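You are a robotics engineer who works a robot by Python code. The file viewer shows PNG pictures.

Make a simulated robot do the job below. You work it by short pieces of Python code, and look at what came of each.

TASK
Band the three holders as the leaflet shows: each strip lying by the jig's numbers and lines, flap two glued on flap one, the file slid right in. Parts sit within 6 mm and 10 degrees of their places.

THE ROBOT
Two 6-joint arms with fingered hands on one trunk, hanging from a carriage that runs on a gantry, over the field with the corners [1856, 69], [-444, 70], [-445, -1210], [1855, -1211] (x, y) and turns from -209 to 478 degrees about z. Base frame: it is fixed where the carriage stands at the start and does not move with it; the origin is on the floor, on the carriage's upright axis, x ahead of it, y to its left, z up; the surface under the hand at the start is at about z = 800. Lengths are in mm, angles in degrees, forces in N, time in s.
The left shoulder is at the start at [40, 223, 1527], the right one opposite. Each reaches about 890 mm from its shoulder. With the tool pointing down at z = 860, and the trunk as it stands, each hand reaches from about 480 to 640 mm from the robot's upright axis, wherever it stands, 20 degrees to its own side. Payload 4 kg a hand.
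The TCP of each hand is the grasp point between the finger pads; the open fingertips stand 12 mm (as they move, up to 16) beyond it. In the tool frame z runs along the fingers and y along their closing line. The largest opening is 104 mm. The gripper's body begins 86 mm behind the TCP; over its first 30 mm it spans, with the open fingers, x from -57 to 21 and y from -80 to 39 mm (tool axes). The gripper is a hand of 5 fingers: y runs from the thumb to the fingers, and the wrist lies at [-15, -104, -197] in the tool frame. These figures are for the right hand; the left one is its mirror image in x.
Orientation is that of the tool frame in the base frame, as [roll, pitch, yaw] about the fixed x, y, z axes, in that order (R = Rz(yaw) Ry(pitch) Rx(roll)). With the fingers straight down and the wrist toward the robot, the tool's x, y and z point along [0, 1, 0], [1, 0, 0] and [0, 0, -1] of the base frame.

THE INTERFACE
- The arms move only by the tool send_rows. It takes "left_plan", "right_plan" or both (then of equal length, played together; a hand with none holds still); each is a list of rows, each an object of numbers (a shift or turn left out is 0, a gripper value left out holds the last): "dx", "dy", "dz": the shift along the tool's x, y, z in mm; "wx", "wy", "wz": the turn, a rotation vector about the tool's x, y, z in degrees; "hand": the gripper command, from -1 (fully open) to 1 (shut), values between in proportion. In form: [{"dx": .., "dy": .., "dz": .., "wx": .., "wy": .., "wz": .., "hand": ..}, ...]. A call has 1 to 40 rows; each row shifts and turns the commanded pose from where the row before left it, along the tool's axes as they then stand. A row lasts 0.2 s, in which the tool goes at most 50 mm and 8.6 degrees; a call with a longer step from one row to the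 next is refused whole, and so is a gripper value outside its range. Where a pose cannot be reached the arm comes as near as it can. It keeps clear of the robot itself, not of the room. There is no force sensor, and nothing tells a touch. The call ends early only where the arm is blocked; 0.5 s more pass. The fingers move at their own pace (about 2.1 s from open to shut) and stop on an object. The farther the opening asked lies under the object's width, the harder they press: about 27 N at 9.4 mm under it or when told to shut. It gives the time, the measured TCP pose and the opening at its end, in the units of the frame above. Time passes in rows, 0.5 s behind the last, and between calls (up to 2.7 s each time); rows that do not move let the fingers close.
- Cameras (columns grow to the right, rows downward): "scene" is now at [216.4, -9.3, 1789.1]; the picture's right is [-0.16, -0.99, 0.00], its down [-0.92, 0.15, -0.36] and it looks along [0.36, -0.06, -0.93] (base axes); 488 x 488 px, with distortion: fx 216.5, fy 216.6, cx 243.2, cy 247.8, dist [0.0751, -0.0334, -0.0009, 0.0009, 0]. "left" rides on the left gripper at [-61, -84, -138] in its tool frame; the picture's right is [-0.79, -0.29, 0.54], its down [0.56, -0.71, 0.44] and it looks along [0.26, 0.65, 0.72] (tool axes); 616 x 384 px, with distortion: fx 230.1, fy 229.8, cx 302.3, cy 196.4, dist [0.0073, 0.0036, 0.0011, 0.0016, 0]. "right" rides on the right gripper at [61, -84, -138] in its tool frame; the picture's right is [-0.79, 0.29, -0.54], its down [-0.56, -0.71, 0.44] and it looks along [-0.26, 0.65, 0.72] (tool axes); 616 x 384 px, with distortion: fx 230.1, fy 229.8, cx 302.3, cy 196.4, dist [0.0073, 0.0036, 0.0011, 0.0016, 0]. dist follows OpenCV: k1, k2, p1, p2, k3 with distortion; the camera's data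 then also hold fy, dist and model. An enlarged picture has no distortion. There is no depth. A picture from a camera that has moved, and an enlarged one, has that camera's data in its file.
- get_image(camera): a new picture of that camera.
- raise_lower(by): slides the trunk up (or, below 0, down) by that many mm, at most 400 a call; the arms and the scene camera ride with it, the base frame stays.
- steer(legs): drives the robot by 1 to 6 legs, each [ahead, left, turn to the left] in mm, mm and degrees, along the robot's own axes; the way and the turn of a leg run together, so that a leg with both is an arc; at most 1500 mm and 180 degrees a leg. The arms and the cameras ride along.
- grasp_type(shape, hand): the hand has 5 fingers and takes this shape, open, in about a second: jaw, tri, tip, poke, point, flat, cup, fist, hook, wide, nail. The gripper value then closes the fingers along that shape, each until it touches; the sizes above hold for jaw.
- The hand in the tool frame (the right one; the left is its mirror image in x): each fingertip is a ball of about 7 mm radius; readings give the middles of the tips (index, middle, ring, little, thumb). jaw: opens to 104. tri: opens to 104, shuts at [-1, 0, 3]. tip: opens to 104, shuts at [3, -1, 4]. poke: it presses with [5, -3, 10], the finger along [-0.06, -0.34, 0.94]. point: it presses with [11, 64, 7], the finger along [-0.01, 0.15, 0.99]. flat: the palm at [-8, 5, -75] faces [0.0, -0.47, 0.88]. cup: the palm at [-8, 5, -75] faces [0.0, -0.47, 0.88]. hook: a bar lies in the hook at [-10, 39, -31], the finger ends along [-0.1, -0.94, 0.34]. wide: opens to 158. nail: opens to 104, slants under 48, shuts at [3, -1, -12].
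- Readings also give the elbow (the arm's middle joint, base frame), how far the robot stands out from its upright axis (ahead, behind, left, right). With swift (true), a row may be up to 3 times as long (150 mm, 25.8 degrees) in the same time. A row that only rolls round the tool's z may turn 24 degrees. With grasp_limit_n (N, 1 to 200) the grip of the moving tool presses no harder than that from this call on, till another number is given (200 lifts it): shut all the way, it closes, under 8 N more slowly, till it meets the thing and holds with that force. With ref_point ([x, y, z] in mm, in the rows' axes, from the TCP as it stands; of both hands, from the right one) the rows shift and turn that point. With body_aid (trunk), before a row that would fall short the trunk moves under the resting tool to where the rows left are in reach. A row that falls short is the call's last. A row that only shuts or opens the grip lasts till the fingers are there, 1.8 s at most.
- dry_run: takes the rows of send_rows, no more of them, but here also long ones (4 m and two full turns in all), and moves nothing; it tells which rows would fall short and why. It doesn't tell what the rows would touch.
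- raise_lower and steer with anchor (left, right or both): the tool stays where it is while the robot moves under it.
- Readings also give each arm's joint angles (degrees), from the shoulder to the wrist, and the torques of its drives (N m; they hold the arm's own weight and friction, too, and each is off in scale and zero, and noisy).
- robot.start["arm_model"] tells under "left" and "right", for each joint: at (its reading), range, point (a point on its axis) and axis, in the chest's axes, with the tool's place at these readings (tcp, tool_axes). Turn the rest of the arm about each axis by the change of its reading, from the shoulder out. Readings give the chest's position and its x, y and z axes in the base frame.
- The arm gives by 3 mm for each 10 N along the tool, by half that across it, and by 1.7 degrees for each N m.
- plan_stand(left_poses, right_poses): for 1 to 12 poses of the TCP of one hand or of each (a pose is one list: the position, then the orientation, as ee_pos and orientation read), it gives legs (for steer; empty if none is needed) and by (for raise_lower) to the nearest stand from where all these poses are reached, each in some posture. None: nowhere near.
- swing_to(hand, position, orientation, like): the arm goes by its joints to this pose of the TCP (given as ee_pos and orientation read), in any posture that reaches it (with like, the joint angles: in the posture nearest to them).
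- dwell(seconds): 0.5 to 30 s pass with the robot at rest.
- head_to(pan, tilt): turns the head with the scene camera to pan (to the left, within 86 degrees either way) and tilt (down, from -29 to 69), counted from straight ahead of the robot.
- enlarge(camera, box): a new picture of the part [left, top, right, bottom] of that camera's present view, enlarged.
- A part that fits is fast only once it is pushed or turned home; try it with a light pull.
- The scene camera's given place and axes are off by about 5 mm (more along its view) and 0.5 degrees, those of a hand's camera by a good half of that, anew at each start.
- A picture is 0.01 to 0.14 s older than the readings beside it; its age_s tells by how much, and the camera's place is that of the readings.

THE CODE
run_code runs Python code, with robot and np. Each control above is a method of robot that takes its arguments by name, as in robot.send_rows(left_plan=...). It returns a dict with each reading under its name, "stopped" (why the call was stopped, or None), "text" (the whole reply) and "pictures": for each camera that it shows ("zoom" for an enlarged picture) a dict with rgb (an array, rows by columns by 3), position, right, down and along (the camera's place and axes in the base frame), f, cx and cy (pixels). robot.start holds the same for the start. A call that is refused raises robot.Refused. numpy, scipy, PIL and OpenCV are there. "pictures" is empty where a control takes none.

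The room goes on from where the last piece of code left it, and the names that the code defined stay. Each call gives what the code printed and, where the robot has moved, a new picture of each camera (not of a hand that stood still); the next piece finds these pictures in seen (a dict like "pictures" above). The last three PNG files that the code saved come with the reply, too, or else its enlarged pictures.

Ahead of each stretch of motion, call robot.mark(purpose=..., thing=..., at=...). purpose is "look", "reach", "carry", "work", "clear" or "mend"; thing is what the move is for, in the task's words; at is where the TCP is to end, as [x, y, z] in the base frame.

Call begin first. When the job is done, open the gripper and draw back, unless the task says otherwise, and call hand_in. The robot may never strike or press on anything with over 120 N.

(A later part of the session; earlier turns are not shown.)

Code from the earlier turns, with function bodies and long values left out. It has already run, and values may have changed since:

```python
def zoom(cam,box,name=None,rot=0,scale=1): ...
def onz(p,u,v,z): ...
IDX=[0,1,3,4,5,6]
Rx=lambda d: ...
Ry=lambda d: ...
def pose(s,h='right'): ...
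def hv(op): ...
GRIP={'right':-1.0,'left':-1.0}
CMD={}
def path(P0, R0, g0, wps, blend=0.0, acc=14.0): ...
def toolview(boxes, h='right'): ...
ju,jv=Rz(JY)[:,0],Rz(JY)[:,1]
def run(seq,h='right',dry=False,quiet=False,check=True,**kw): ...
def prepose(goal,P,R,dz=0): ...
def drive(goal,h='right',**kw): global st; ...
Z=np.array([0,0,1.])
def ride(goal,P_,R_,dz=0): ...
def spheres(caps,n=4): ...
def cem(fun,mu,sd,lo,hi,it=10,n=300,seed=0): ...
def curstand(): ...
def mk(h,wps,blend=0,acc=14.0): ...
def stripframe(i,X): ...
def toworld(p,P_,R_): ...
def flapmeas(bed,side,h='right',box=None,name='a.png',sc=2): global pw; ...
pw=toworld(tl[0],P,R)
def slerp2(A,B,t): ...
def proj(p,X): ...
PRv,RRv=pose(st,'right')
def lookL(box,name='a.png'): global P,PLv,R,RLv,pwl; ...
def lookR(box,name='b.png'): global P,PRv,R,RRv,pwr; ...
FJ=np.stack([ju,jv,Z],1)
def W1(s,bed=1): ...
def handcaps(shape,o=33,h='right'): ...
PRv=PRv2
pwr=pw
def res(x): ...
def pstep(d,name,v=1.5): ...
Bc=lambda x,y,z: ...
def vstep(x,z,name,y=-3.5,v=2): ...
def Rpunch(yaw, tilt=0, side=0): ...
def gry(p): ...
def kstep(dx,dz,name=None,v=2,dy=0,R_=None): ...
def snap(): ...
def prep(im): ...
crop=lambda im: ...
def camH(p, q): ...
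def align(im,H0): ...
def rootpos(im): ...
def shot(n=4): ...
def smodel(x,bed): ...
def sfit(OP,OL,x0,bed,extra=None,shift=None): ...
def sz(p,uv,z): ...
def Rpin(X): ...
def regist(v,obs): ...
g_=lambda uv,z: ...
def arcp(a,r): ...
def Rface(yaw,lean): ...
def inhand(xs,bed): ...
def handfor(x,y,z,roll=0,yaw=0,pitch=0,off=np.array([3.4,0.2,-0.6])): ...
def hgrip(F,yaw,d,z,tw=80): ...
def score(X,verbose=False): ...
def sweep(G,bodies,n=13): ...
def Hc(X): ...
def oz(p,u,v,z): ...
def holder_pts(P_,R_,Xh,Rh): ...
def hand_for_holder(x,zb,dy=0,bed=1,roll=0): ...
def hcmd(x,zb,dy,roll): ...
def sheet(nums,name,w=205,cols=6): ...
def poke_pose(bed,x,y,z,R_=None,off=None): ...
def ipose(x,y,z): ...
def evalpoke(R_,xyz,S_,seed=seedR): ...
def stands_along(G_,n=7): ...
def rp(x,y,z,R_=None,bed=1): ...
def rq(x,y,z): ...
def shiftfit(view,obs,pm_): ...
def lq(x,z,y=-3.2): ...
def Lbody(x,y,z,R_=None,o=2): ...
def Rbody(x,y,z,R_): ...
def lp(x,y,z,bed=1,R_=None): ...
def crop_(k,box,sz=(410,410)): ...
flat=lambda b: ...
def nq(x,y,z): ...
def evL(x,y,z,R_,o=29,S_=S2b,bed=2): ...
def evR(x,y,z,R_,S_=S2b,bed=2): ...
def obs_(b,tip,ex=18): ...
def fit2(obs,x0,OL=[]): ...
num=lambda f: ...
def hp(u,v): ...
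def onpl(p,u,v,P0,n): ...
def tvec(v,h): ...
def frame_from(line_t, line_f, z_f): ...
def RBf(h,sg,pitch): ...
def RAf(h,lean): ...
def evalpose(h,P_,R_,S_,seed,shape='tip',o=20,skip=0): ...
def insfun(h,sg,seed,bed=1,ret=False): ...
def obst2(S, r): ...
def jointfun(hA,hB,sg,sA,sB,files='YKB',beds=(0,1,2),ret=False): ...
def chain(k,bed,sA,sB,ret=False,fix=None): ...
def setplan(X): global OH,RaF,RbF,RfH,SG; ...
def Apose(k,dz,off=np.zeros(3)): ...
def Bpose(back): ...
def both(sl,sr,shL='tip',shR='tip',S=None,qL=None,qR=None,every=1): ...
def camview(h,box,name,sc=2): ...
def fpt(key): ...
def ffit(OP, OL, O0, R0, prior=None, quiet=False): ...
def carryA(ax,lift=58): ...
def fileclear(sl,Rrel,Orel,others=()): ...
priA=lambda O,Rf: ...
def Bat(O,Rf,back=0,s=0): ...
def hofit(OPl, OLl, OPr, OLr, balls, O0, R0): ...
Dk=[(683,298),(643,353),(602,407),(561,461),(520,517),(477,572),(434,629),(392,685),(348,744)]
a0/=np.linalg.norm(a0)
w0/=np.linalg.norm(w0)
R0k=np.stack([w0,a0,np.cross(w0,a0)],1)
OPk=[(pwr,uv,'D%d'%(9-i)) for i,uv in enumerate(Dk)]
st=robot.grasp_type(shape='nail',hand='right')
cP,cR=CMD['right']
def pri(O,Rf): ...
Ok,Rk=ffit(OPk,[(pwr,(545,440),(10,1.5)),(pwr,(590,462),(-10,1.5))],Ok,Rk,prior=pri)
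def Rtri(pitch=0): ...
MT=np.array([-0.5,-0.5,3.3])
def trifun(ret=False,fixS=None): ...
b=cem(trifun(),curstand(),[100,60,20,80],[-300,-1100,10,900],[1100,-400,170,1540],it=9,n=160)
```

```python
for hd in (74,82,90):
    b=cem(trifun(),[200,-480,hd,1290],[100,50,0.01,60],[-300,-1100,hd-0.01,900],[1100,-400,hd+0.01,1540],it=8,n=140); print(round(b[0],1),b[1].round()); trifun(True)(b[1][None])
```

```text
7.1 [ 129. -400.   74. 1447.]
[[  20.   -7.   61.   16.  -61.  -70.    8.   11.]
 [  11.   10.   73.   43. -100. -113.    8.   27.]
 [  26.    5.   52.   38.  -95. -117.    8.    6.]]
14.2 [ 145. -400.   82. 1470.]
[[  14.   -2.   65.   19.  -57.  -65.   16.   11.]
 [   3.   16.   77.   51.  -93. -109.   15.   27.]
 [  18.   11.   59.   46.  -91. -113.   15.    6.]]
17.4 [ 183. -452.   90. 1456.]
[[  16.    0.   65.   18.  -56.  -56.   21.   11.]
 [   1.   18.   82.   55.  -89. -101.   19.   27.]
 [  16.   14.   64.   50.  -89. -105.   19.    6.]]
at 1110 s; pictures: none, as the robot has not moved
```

```python
for hd in (100,110,120,130):
    b=cem(trifun(),[250+(hd-100)*4,-520,hd,1290],[100,50,0.01,60],[-300,-1100,hd-0.01,900],[1100,-400,hd+0.01,1540],it=8,n=140); print(round(b[0],1),b[1].round()); trifun(True)(b[1][None])
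```

```text
17.5 [ 137. -485.  100. 1304.]
[[  9.  22.  97.  32. -76. -37.  32.  11.]
 [-18.  60. 107.  93. -71. -80.  18.  27.]
 [  2.  45.  94.  81. -90. -81.  18.   6.]]
17.2 [ 153. -595.  110. 1309.]
[[ 18.  30.  78.  38. -68. -37.  34.  11.]
 [-11.  59.  92.  96. -73. -83.  19.  27.]
 [ 12.  46.  74.  82. -89. -87.  19.   6.]]
16.8 [ 184. -623.  120. 1370.]
[[ 11.  36.  69.  42. -55. -34.  25.  11.]
 [-19.  59.  83. 102. -62. -90.  19.  27.]
 [  5.  49.  63.  88. -78. -94.  19.   6.]]
16.5 [ 195. -577.  130. 1437.]
[[ -11.   42.   75.   46.  -37.  -21.   25.   11.]
 [ -38.   60.   80.  119.  -44. -104.   18.   27.]
 [ -18.   54.   65.  108.  -59. -103.   21.    6.]]
at 1110 s; pictures: none, as the robot has not moved
```

```python
for S_ in ([230,-560,108,1288],[260,-580,112,1288],[220,-540,102,1288],[300,-590,118,1288]):
    print(S_); trifun(True)(np.array([S_],float))
G3=[228,-561,108.]
Rpk=Rk@Rtri(); Ppk=Ok+Rk@[0,51,0]-Rpk@MT
PRp,RRp=prepose(G3,Ppk+Z*75,Rpk); print(PRp.round(),pose(st,'right')[0])
print(ride(G3,*pose(st,'left'))[0].round(),ride(G3,*pose(st,'right'))[0].round())
```

```text
[230, -560, 108, 1288]
[[ 17.  18.  90.  25. -77. -31.  31.  11.]
 [-12.  53. 109.  85. -74. -67.  25.  27.]
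 [  7.  41.  94.  77. -89. -72.  19.   6.]]
[260, -580, 112, 1288]
[[ 17.  20.  89.  24. -76. -28.  32.  11.]
 [-13.  54. 110.  85. -70. -64.  24.  27.]
 [  6.  42.  94.  78. -86. -70.  22.   6.]]
[220, -540, 102, 1288]
[[ 19.  11.  89.  20. -80. -37.  28.  11.]
 [ -4.  42. 109.  78. -86. -69.  22.  27.]
 [ 12.  32.  93.  69. -97. -75.  11.   6.]]
[300, -590, 118, 1288]
[[ 14.  23.  91.  24. -75. -21.  33.  11.]
 [-21.  62. 113.  87. -58. -58.  16.  27.]
 [ -1.  48.  98.  81. -77. -64.  30.   6.]]
[ 666. -159.  904.] [ 458.2  -16.8 1005.9]
[  36.   99. 1077.] [ 176.   77. 1006.]
at 1110 s; pictures: none, as the robot has not moved
```

```python
sr=path(*CMD['right'],-1,[dict(p=PRp+Z*5,R=RRp,g=hv(28),v=40,w=8)])
A,B=both([],sr,'tip','tri',every=3); print(sweep(G3,[A,B]))
```

```text
0 cl 126.4 q 12 17 [ 59. -13.  57.  31. -96.  85.] [  24.    2.  106.   45.  -91. -139.] ob 69.0 131.0
3 cl 150.2 q 12 22 [ 59. -13.  57.  31. -96.  85.] [  20.    4.  110.   41.  -86. -119.] ob 69.0 126.0
6 cl 185.2 q 12 23 [ 59. -13.  57.  31. -96.  85.] [ 17.   7. 112.  34. -83. -97.] ob 69.0 123.0
9 cl 224.9 q 12 24 [ 59. -13.  57.  31. -96.  85.] [ 17.  10. 111.  29. -83. -74.] ob 69.0 122.0
12 cl 269.2 q 12 23 [ 59. -13.  57.  31. -96.  85.] [ 18.  15. 108.  26. -85. -53.] ob 69.0 110.0
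15 cl 314.7 q 12 20 [ 59. -13.  57.  31. -96.  85.] [ 19.  20. 102.  27. -88. -33.] ob 69.0 93.0
17 cl 332.3 q 12 19 [ 59. -13.  57.  31. -96.  85.] [ 20.  22.  99.  28. -89. -27.] ob 69.0 87.0
[[ 69  64  59  59  62  69  80  93 109 111 114 119 125]
 [ 87  87  87  87  87  87  78  68  49  36  36  42  49]]
at 1110 s; pictures: none, as the robot has not moved
```

```python
robot.mark(purpose='mend',thing='black file: pick it up from the jig',at=Ppk.round(1).tolist())
st=robot.grasp_type(shape='tri',hand='right'); GRIP['right']=-1
run(sr,'right',quiet=True)
drive(G3); print(curstand(),pose(st,'right')[0],(Ppk+Z*80).round(1),st['right_fingertips'],st['right_opening'])
lookR([150,170,390,320],'a.png')
```

```text
base [ 225.3 -562.7  108.8] None
[ 225.7 -559.6  108.8 1287.6] [420.8  80.9 912.1] [427.2  76.7 908.9] [[7.4, 20.8, 3.5], [-9.8, 20.8, 3.9], [-25.6, -7.2, -54.9], [-42.0, -10.3, -61.5], [0.1, -22.3, 3.6]] 27.2
vis [422.23  81.33 911.09] [-171.81    9.53 -132.55] n 6 rms 0.06 read [420.24  80.26 911.78] vis-cmd [ 1.43  0.43 -1.01]
at 1117 s; pictures: scene, right, left, a.png
```

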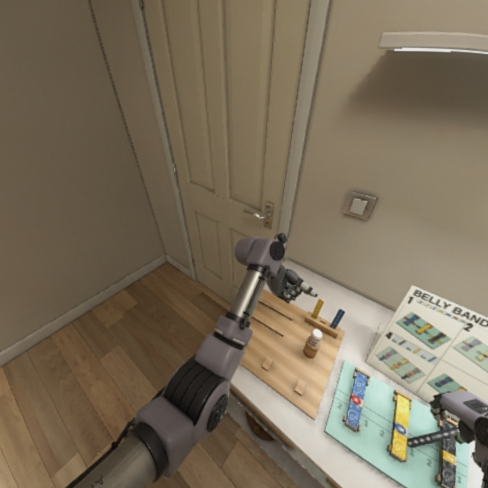

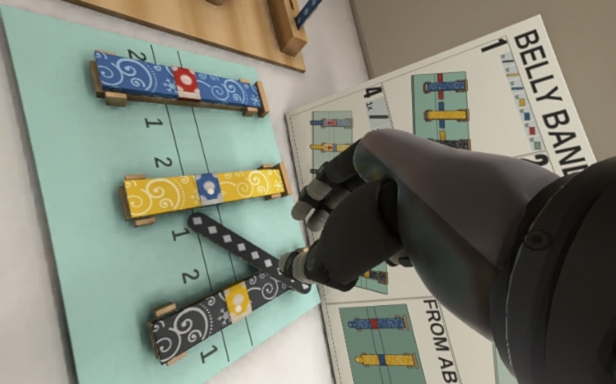

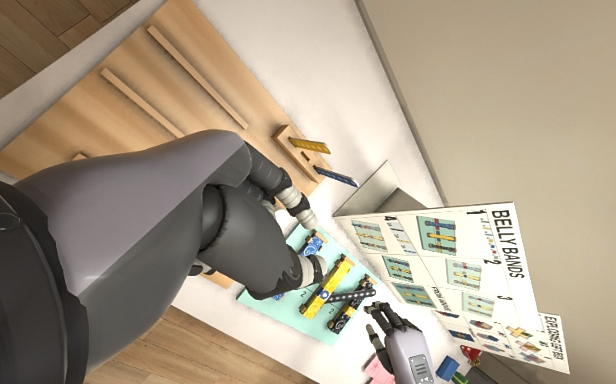

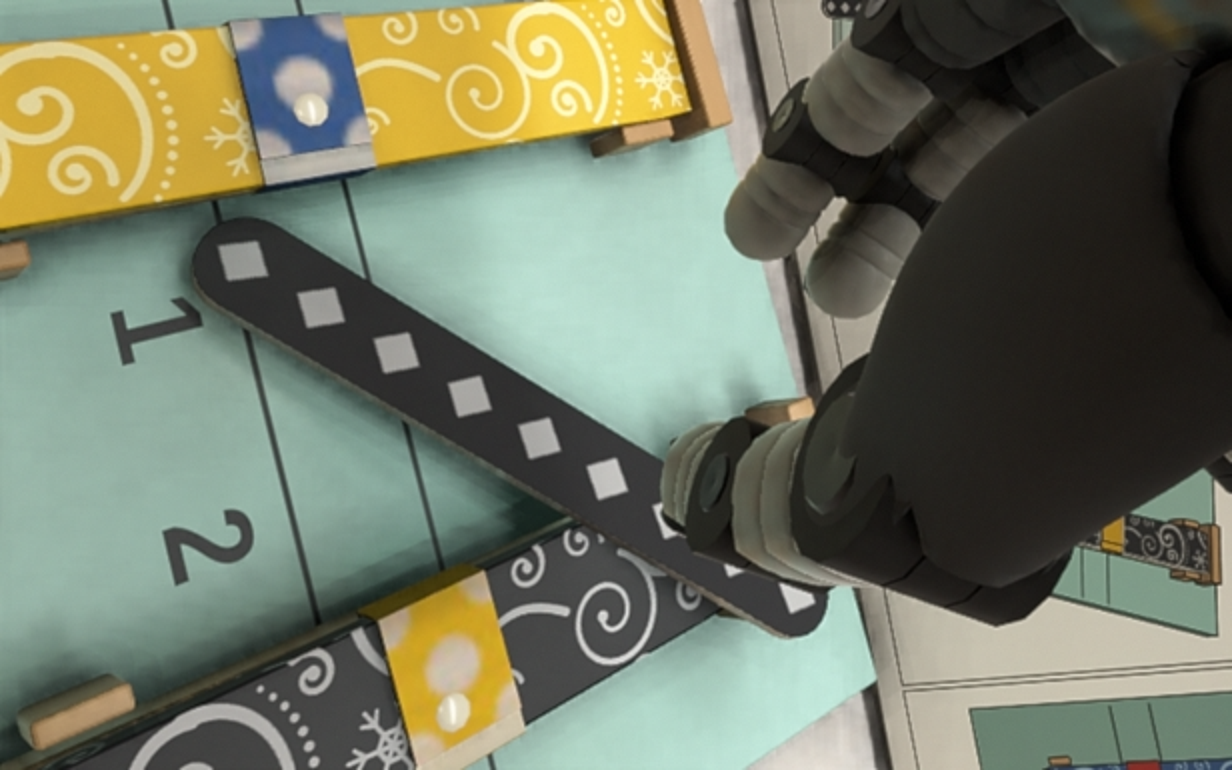

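```python
OPk2=[(pwr,uv,'D%d'%(9-i)) for i,uv in enumerate([(243,260),(321,307),(396,353),(469,396),(539,438),(606,479)])]
OL2=[(pwr,(330,258),(-10,1.5)),(pwr,(650,451),(-10,1.5)),(pwr,(300,353),(10,1.5)),(pwr,(560,505),(10,1.5)),(pwr,(740,614),(10,1.5))]
Ok,Rk=ffit(OPk+OPk2,OL2,Ok,Rk)
print(stripframe(2,Ok).round(1),(FJ.T@Rk).round(3),np.round(pri(Ok,Rk),2))
Ok,Rk=ffit(OPk+OPk2,OL2,Ok,Rk,prior=lambda O,Rf:np.array(pri(O,Rf))*[0.5,0.2,0.5])
print(stripframe(2,Ok).round(1),(FJ.T@Rk).round(3),np.round(pri(Ok,Rk),2))
pw_a=pwr; PRa,RRa=PRv,RRv
P,R=PRv,RRv; flapmeas(1,-1,h='right',box=[80,20,290,151],name='b.png',sc=2); pw_b=pw
```

```text
dO (file frame) [-0.6  0.1 -0.5] drot (w,a,n) [ 0.1 -2.3 -0.2] rms 0.12 max 0.35
[-78.1  -7.8 816.9] [[ 0.63  0.74 -0.24]
 [-0.76  0.65  0.03]
 [ 0.18  0.17  0.97]] [-0.82  0.48  0.8 ]
dO (file frame) [0.1 0.  0.1] drot (w,a,n) [-0.1  1.5  0.1] rms 0.12 max 0.39
[-78.1  -7.8 817.1] [[ 0.64  0.74 -0.23]
 [-0.76  0.66  0.01]
 [ 0.15  0.17  0.97]] [-0.48  0.51  0.25]
at 1117 s; pictures: b.png
```

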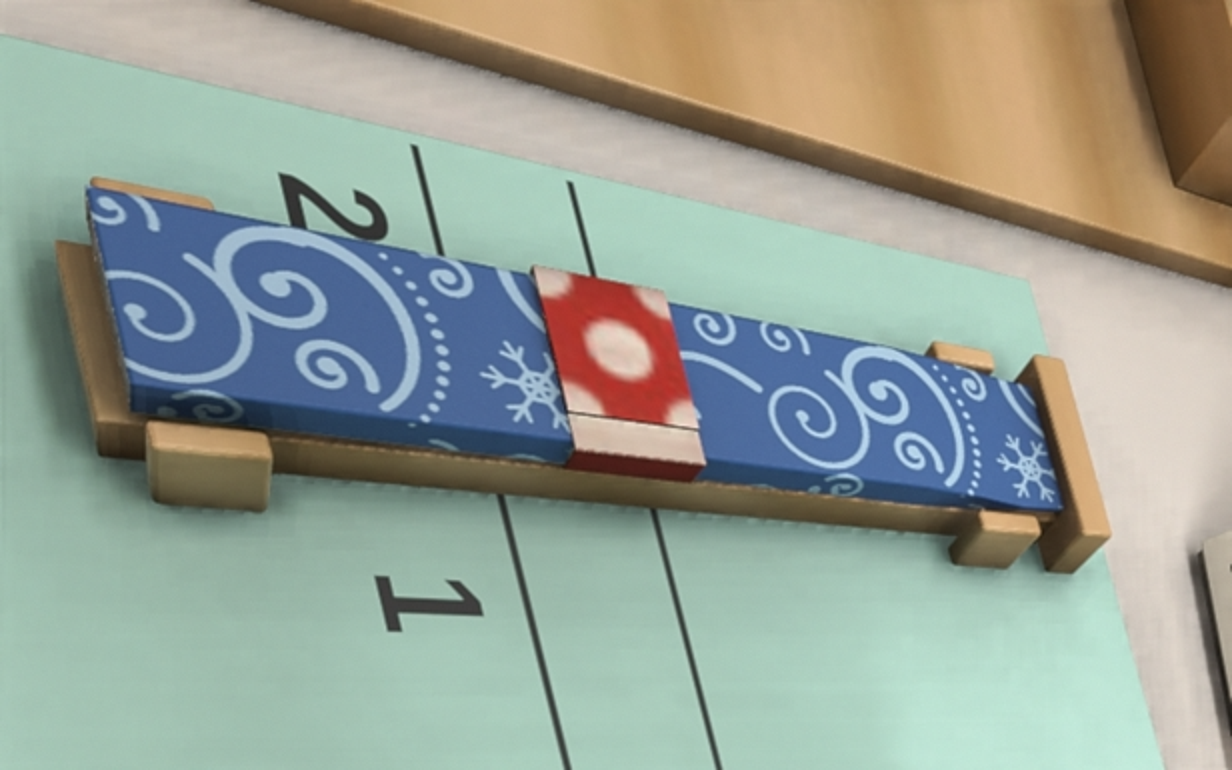

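```python
sf=lambda v,b,uv,z: stripframe(b,onz(v,uv[0]/2,uv[1]/2,z))[:2].round(1).tolist()
print('lines',[sf(pw_b,0,uv,813) for uv in [(501,495),(567,768),(414,146),(655,510),(718,768),(570,182)]])
print('band foot',[sf(pw_b,0,uv,822.3) for uv in [(565,468),(694,480)]],'top',[sf(pw_b,0,uv,831.3) for uv in [(574,450),(705,465),(531,266),(664,290)]])
print('mouth',[sf(pw_b,0,uv,830.3) for uv in [(86,188),(131,378)]],'bed front',[sf(pw_b,0,uv,822) for uv in [(55,240),(97,421)]],'rear',sf(pw_b,0,(1062,508),823.5),'stop',[sf(pw_b,0,uv,832.5) for uv in [(1033,355),(1084,537)]])
T=np.array([[7.0,15.5,3.6],[-9.8,15.5,3.9],[0.1,-16.8,3.5]])
Rpk=Rk@Rtri()
for s,n in [(50,-1.0),(52,-1.0),(48,-1.0)]:
    Ppk=Ok+Rk@[0,s,n]-Rpk@MT
    print(s,[stripframe(2,Ppk+Rpk@(t+np.array([0,np.sign(t[1])*3.5,0]))).round(1).tolist() for t in T])
```

```text
lines [[14.4, -13.2], [63.9, -13.3], [-50.9, -13.4], [14.6, 12.0], [64.6, 11.5], [-51.1, 11.6]]
band foot [[13.8, -4.8], [13.4, 16.6]] top [[16.0, -5.7], [15.9, 15.4], [-17.1, -5.2], [-17.5, 16.1]]
mouth [[-16.5, -61.4], [12.2, -61.2]] bed front [[-13.6, -65.5], [14.2, -65.3]] rear [11.3, 94.7] stop [[-18.3, 91.2], [23.2, 91.4]]
50 [[-58.9, 34.8, 819.8], [-46.4, 45.8, 822.3], [-28.8, 9.6, 827.1]]
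52 [[-57.4, 36.1, 820.1], [-44.9, 47.1, 822.6], [-27.3, 10.9, 827.4]]
48 [[-60.4, 33.4, 819.5], [-47.9, 44.4, 822.0], [-30.3, 8.3, 826.7]]
at 1117 s; pictures: none, as the robot has not moved
```

```python
Rpk=Rk@Ry(1.5)@Rtri(); print((FJ.T@Rpk[:,1]).round(3),(FJ.T@Rk[:,0]).round(3))
offR=np.array([1.5,0.5,-0.3])
def pk(s,n,w=0): return Ok+Rk@[w,s,n]-Rpk@MT-offR
sr=mk('right',[dict(p=pk(40,28),R=Rpk,v=20,b=8),dict(p=pk(43,10),v=8)])
robot.mark(purpose='mend',thing='black file: pick it up from the jig',at=pk(51,-1).round(1).tolist())
run(sr,'right',quiet=True)
lookR([210,170,390,283],'a.png')
def ballsR(O,Rf,P_,R_,idx=(0,1,4)): return np.array([Rf.T@(P_+R_@np.array(st['right_fingertips'][i])-O) for i in idx]).round(1)
print(ballsR(Ok,Rk,PRv,RRv))
```

```text
[-0.64  0.76 -0.13] [ 0.64 -0.76  0.15]
vis [419.7   69.14 835.75] [-172.26    9.47 -133.18] n 4 rms 0.04 read [417.95  69.19 835.81] vis-cmd [ 1.83 -1.51 -1.51]
[[-19.9  33.7   9. ]
 [-19.8  50.9   8.6]
 [ 23.2  40.9   8. ]]
at 1119 s; pictures: scene, right, a.png
```

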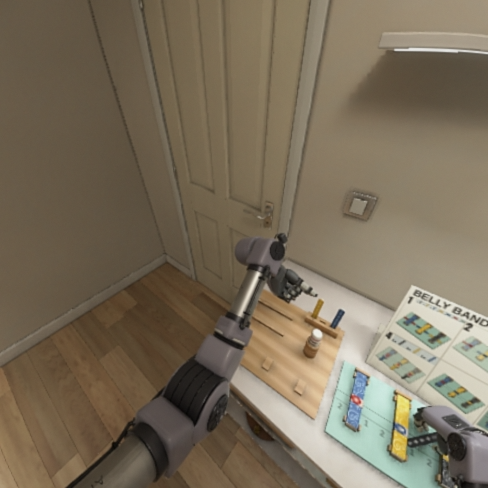

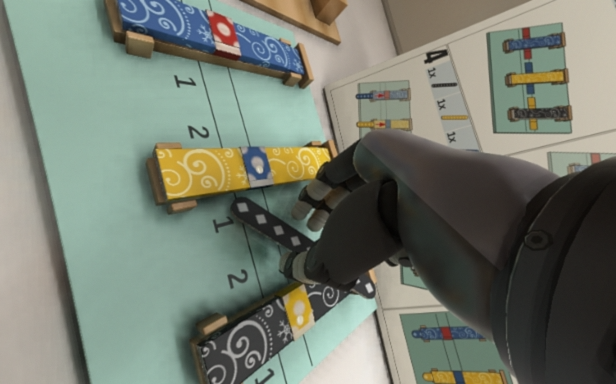

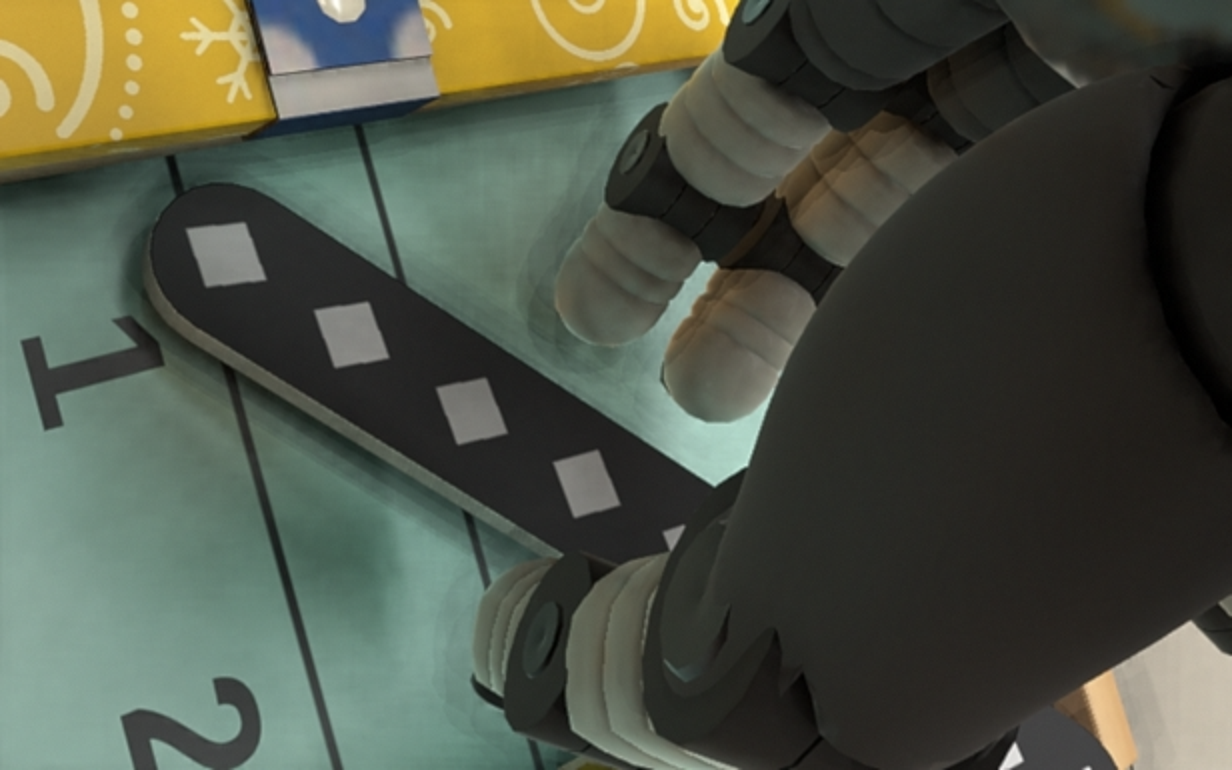

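```python
c=CMD['right'][0]
sr=mk('right',[dict(p=c+Rk@[-1.8,4,-6.5],g=hv(25),v=4,b=2),dict(p=c+Rk@[-1.8,10,-9.5],v=3)])
run(sr,'right',quiet=True)
lookR([210,170,390,283],'a.png'); print(ballsR(Ok,Rk,PRv,RRv),st['right_opening'])
```

```text
vis [427.32  79.14 828.42] [-172.3     9.42 -133.14] n 4 rms 0.04 read [423.92  79.89 829.28] vis-cmd [ 1.86 -0.1  -0.96]
[[-21.9  45.1  -0.8]
 [-21.3  61.9  -0.1]
 [ 19.1  52.6   0.3]] 25.3
at 1120 s; pictures: scene, right, a.png
```

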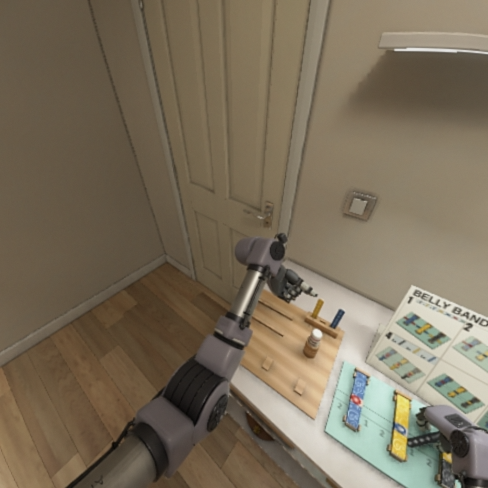

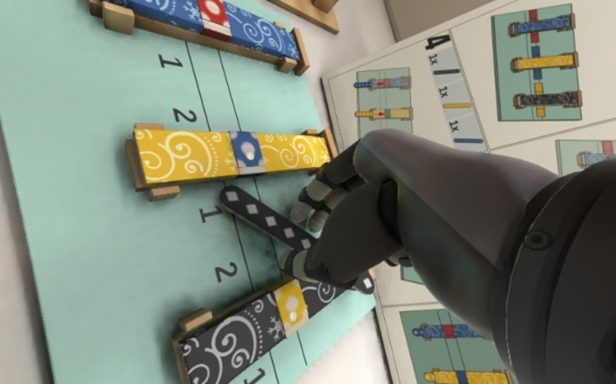

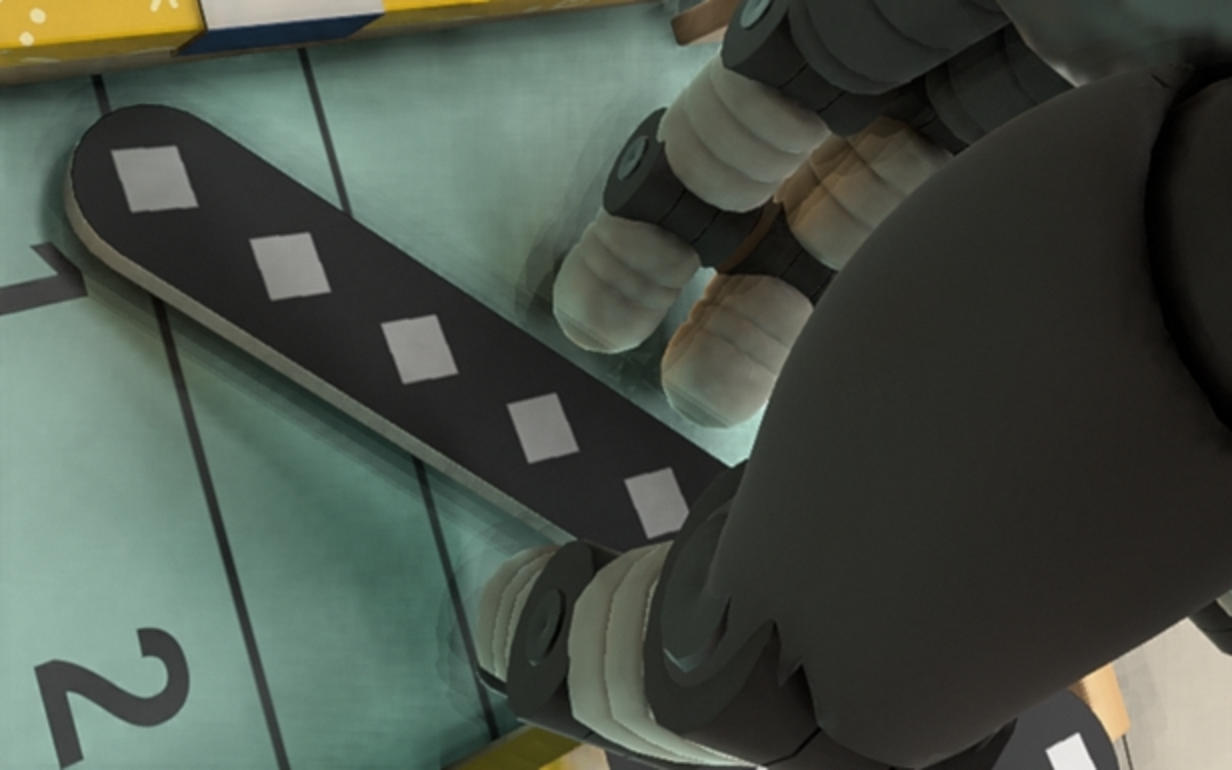

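```python
c,cR=CMD['right']; c2=c+Rk@[1.3,0,-1.3]
run([(c2,cR,hv(25)),(c2,cR,hv(21.5)),(c2,cR,hv(18)),(c2,cR,hv(14.5)),(c2,cR,hv(14.5))],'right',quiet=True,grasp_limit_n=4)
lookR([210,170,390,283],'a.png'); print(ballsR(Ok,Rk,PRv,RRv),st['right_opening'],st['right_fingertips'])
```

```text
vis [429.16  79.03 826.95] [-172.36    9.49 -133.13] n 4 rms 0.06 read [425.56  78.49 827.44] vis-cmd [ 2.49  0.67 -1.37]
[[-17.4  46.4  -1.5]
 [-16.3  63.3  -2.7]
 [ 13.9  52.9  -1.4]] 19.8 [[6.8, 16.8, 3.1], [-10.1, 15.7, 4.3], [-27.4, -5.8, -61.9], [-41.8, -8.2, -67.4], [0.2, -14.5, 2.3]]
at 1122 s; pictures: scene, right, a.png
```

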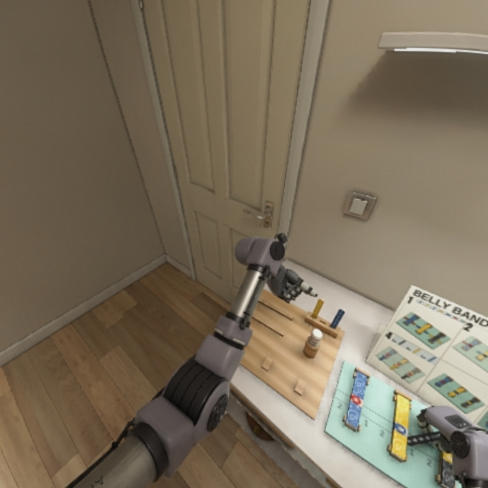

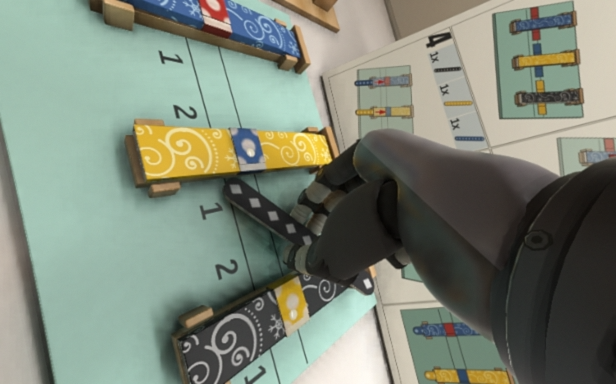

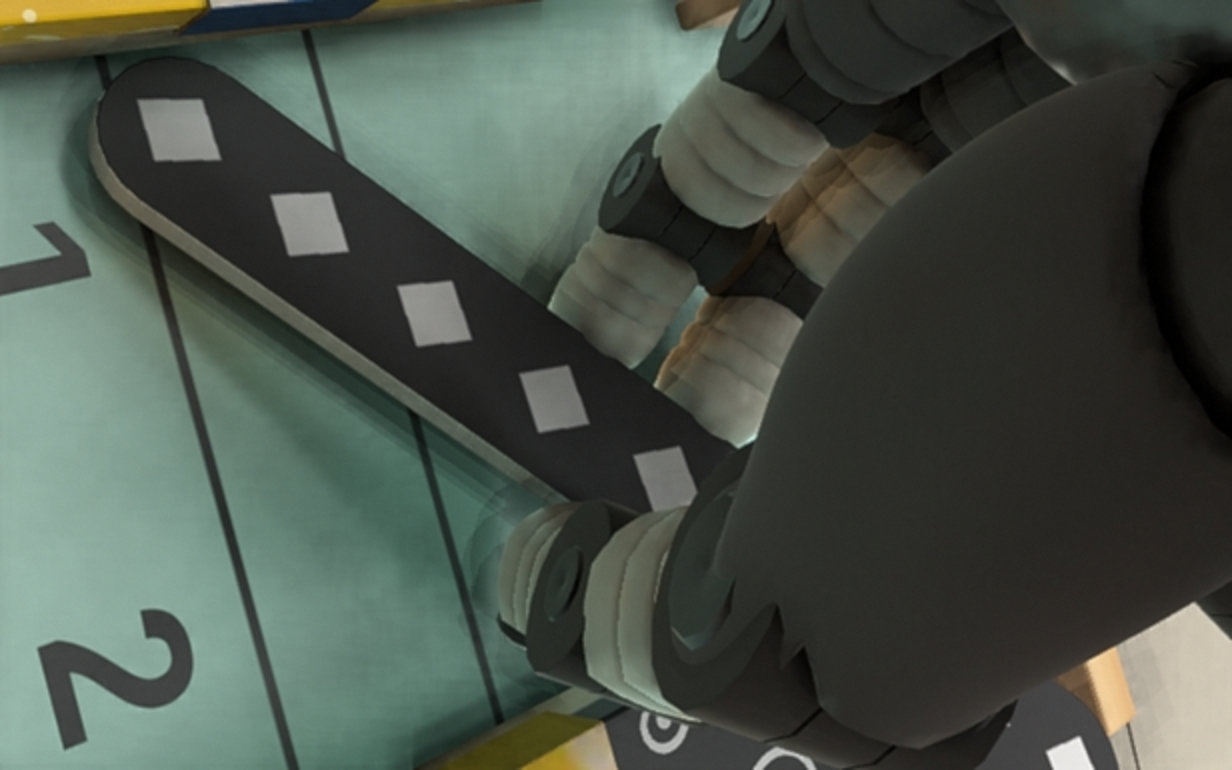

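```python
def obsK(v): 
    return [(v,(179,130),'D9'),(v,(309,224),'D8'),(v,(434,313),'D7'),(v,(554,399),'D6'),(v,(137,99),'D9b'),(v,(221,161),'D9t'),(v,(203,98),'D9l'),(v,(154,162),'D9r'),(v,(519,372),'D6b'),(v,(589,427),'D6t'),(v,(570,365),'D6l'),(v,(538,432),'D6r'),(v,(633,455),'D5b'),(v,(680,446),'D5l'),(v,(1046,751),'D1b'),(v,(1081,738),'D1l')],[(v,(250,90),(-10,1.5)),(v,(730,444),(-10,1.5)),(v,(160,212),(10,1.5)),(v,(565,495),(10,1.5))]
O2,R2=ffit(*obsK(pwr),Ok,Rk); print(ballsR(O2,R2,PRv,RRv),stripframe(2,O2).round(1))
T=np.array(st['right_fingertips'])
def priB(P_,R_,wt=1.0):
    def f(O,Rf):
        b=[Rf.T@(P_+R_@T[i]-O) for i in (0,1,4)]; return [wt*((b[0][0]+b[1][0])/2+b[2][0]+0.8)]
    return f
O3,R3=ffit(*obsK(pwr),Ok,Rk,prior=priB(PRv,RRv)); print(ballsR(O3,R3,PRv,RRv))
```

```text
dO (file frame) [-3.6  0.3  0.4] drot (w,a,n) [-0.7 -2.  -2.4] rms 0.14 max 0.49
[[-15.7  45.4  -0.9]
 [-15.4  62.4  -1.9]
 [ 15.3  53.3  -1.8]] [-80.3  -4.8 817. ]
dO (file frame) [-3.3  0.2  0.9] drot (w,a,n) [-0.8 -2.3 -2.3] rms 0.14 max 0.45
[[-16.   45.5  -1.1]
 [-15.6  62.5  -2.1]
 [ 15.1  53.3  -2.1]]
at 1122 s; pictures: none, as the robot has not moved
```

```python
c,cR=CMD['right']
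sr=mk('right',[dict(p=c+Z*20,v=5)])
robot.mark(purpose='carry',thing='black file',at=sr[-1][0].round(1).tolist())
run(sr,'right',quiet=True)
lookR([210,170,390,283],'a.png'); print(st['right_opening'],st['right_fingertips'])
```

```text
vis [428.32  78.19 848.15] [-172.32    9.52 -133.18] n 4 rms 0.04 read [425.05  77.47 848.65] vis-cmd [ 1.65 -0.17 -0.16]
19.7 [[6.8, 16.8, 3.1], [-10.1, 15.7, 4.3], [-27.6, -4.6, -62.5], [-42.7, -7.6, -67.5], [0.2, -14.5, 2.3]]
at 1124 s; pictures: scene, right, a.png
```

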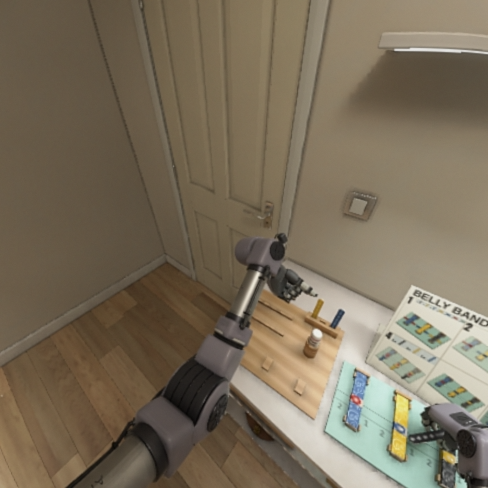

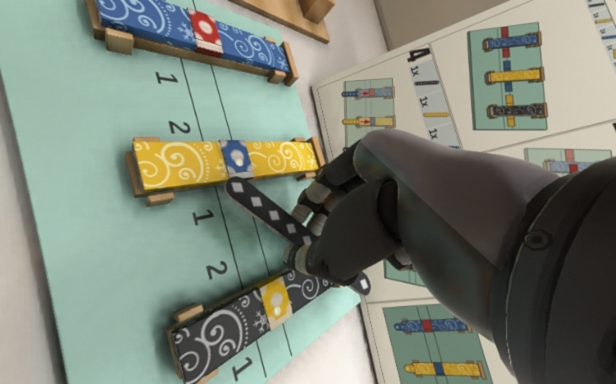

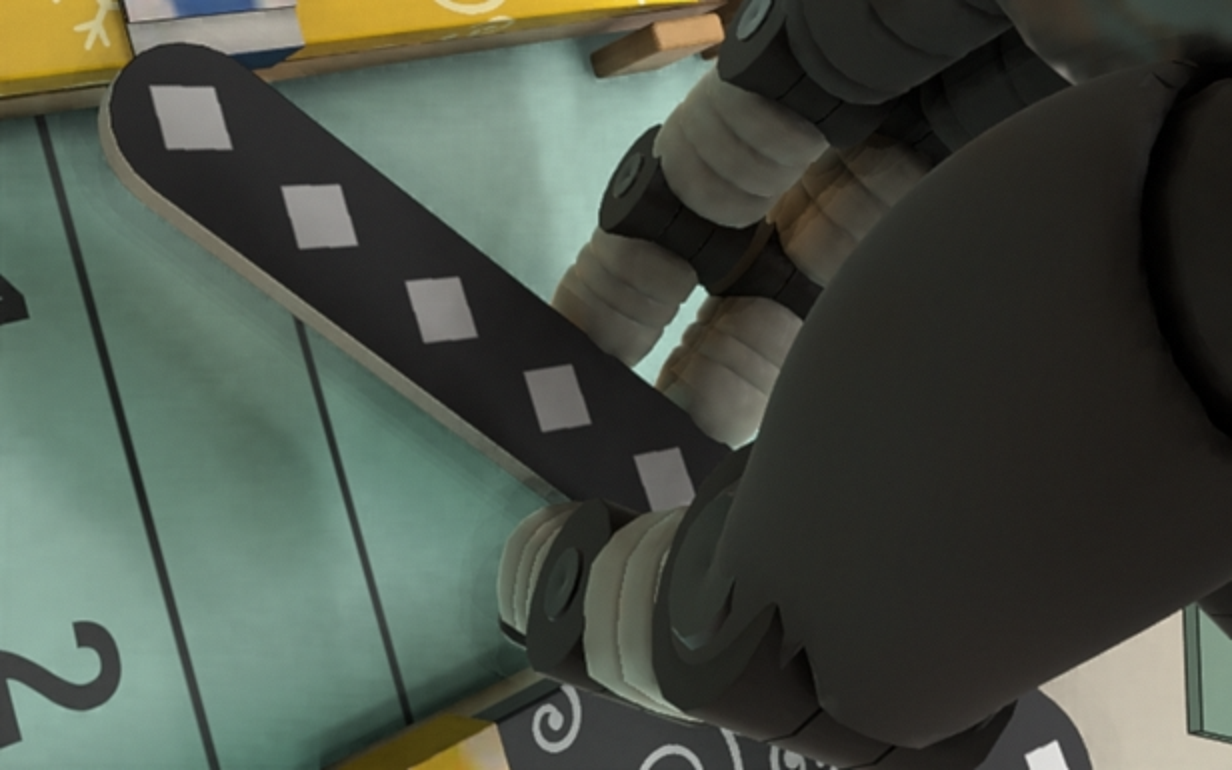

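```python
v=pwr
OP=[(v,(191,118),'D9'),(v,(319,216),'D8'),(v,(441,310),'D7'),(v,(558,398),'D6'),(v,(149,86),'D9b'),(v,(232,150),'D9t'),(v,(215,86),'D9l'),(v,(166,151),'D9r'),(v,(634,455),'D5b'),(v,(679,447),'D5l'),(v,(1025,753),'D1b'),(v,(1056,741),'D1l')]
OL=[(v,(270,83),(-10,1.5)),(v,(730,448),(-10,1.5)),(v,(165,200),(10,1.5)),(v,(565,494),(10,1.5))]
T=np.array(st['right_fingertips'])
O3,R3=ffit(OP,OL,O2+Z*20,R2,prior=priB(PRv,RRv)); print(ballsR(O3,R3,PRv,RRv))
RrelB=RRv.T@R3; OrelB=RRv.T@(O3-PRv); print(RrelB.round(3),OrelB.round(1))
def fpose(bed,x,ytip,z,Rf=None):
    Rf=FJ if Rf is None else Rf
    R_=Rf@RrelB.T; return W1([x,ytip,z],bed)-R_@(OrelB+RrelB@np.array([0,135,0]))-offR,R_
offR=np.array([1.7,0.0,-0.3])
c,cR=CMD['right']; Pe,Re=fpose(2,-2,-80,829)
Pm,Rm=fpose(2,-8,-70,862)
sr=mk('right',[dict(p=c+Z*18-jv*25,R=slerp2(cR,Re,0.12),v=18,w=5,b=12),dict(p=Pm,R=slerp2(cR,Re,0.85),v=25,w=5,b=20),dict(p=Pe,R=Re,v=14,w=4)])
print(len(sr),fileclear(sr,RrelB,OrelB)); A,B=both([],sr,'tip','tri',every=3)
```

```text
dO (file frame) [ 1.  -0.9  4.9] drot (w,a,n) [-3.4 -0.   0.6] rms 0.12 max 0.34
[[-16.   45.8  -1.7]
 [-15.5  62.7  -1.8]
 [ 15.   53.3  -2.1]]
[[ 0.03 -1.   -0.07]
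 [-1.   -0.03  0.05]
 [-0.06  0.07 -1.  ]] [52.8  2.4 -2.7]
13 [13, 22, 24, 30, 30, 29, 28, 28, 28, 25, 19, 12, 13]
0 cl 357.1 q 12 28 [ 58. -13.  58.  31. -96.  85.] [ 14.  24.  97.  31. -80. -30.] ob 126.0 17.0
3 cl 375.6 q 12 27 [ 58. -13.  58.  31. -96.  85.] [  4.  35. 108.  49. -78. -34.] ob 126.0 23.0
6 cl 411.6 q 12 21 [ 58. -13.  58.  31. -96.  85.] [ -8.  50. 114.  69. -67. -43.] ob 126.0 26.0
9 cl 442.4 q 12 11 [ 58. -13.  58.  31. -96.  85.] [-21.  67. 116.  90. -54. -59.] ob 126.0 43.0
12 cl 462.3 q 12 18 [ 58. -13.  58.  31. -96.  85.] [-18.  60. 110.  94. -62. -74.] ob 126.0 12.0
at 1124 s; pictures: none, as the robot has not moved
```

```python
robot.mark(purpose='carry',thing='black file',at=Pe.round(1).tolist())
run(sr,'right',quiet=True); print(st['right_opening'])
lookR([210,170,390,283],'a.png')
P,R=PRv,RRv; flapmeas(1,-1,h='right',box=[310,240,430,315],name='b.png',sc=2); pw_b=pw
```

```text
19.6
vis [ 485.2  -106.61  829.43] [176.76   3.92 -83.15] n 1 rms 0.00 read [ 483.62 -106.79  830.06] vis-cmd [ 1.74 -0.62 -0.84]
at 1127 s; pictures: scene, right, a.png, b.png
```

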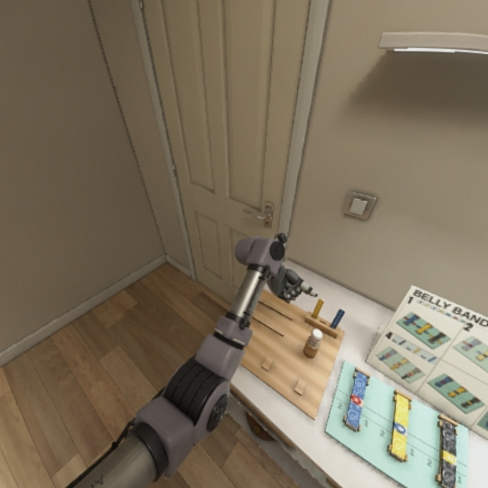

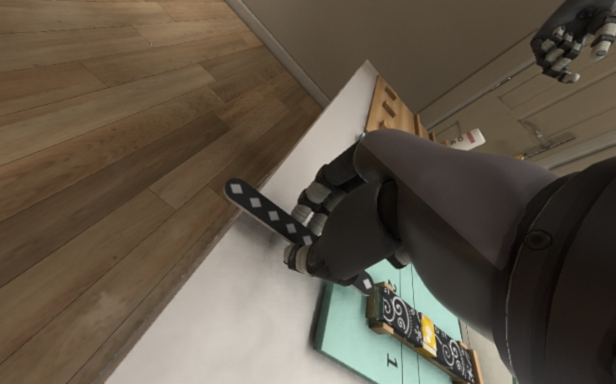

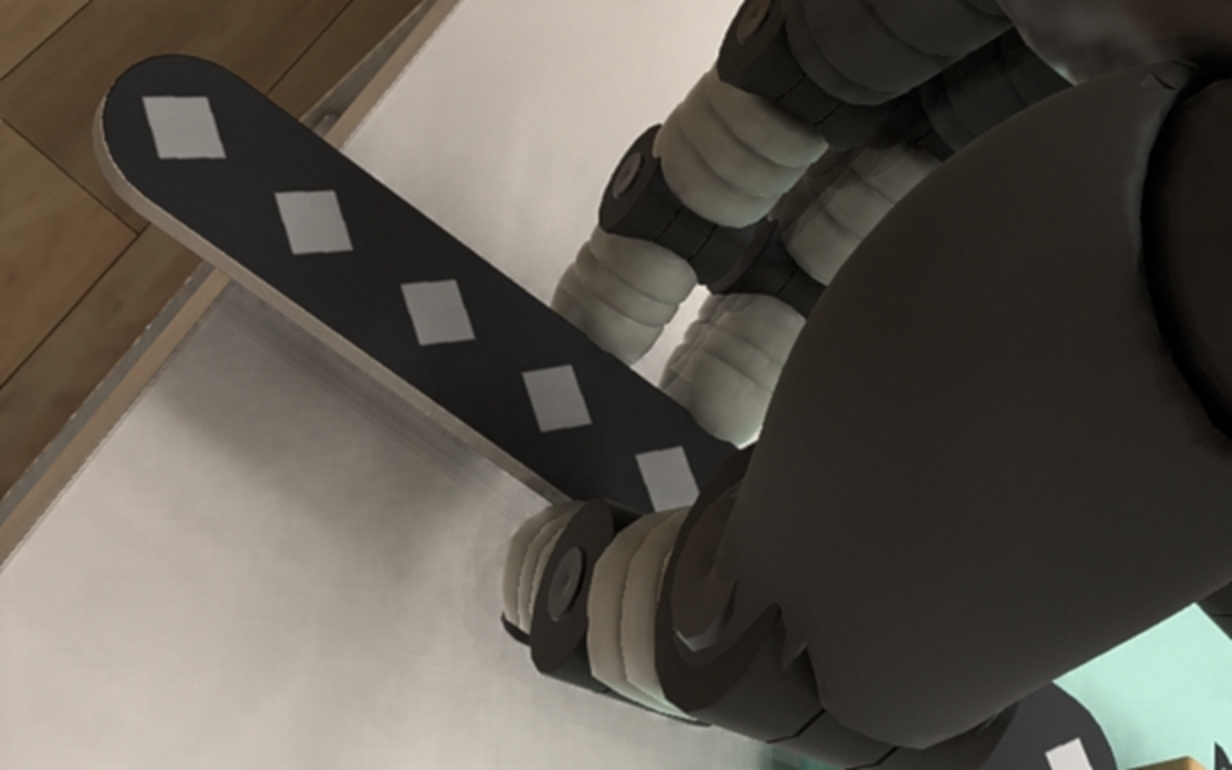

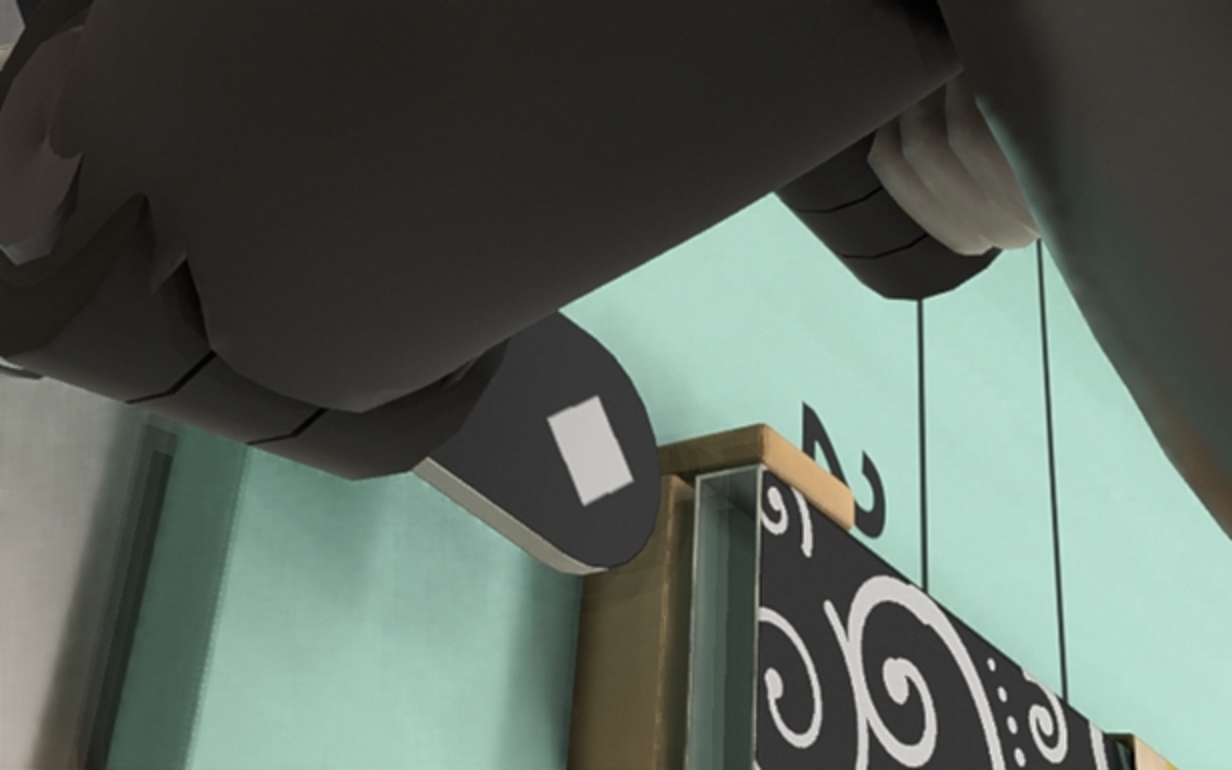

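```python
pl=toworld(toolview([[0,0,616,384]],'left')[0],*pose(st,'left'))
print(np.array(proj(pl,W1([0,-70,827],2))),np.array(proj(pl,W1([0,-160,827],2))))
lookL([300,290,420,365],'a.png')
```

```text
[[335.07 334.79]] [[312.37 364.41]]
vis [  32.62   97.84 1076.99] [-108.     24.91  -87.52] n 3 rms 0.03 read [  29.09   98.12 1077.71] vis-cmd [ 3.32  1.04 -0.71]
at 1127 s; pictures: a.png
```

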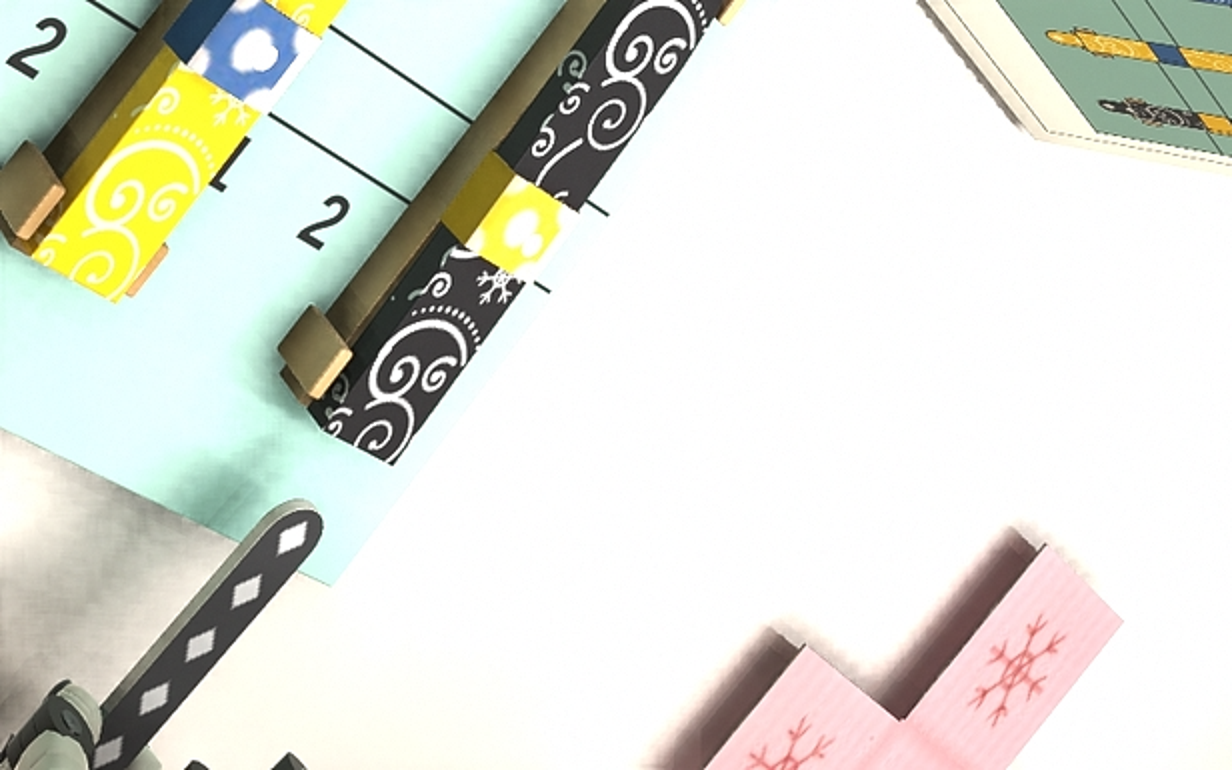

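```python
P,R=PRv,RRv; flapmeas(1,-1,h='right',box=[335,268,431,328],name='b.png',sc=2); pw_c=pw
```

```text
at 1127 s; pictures: b.png
```

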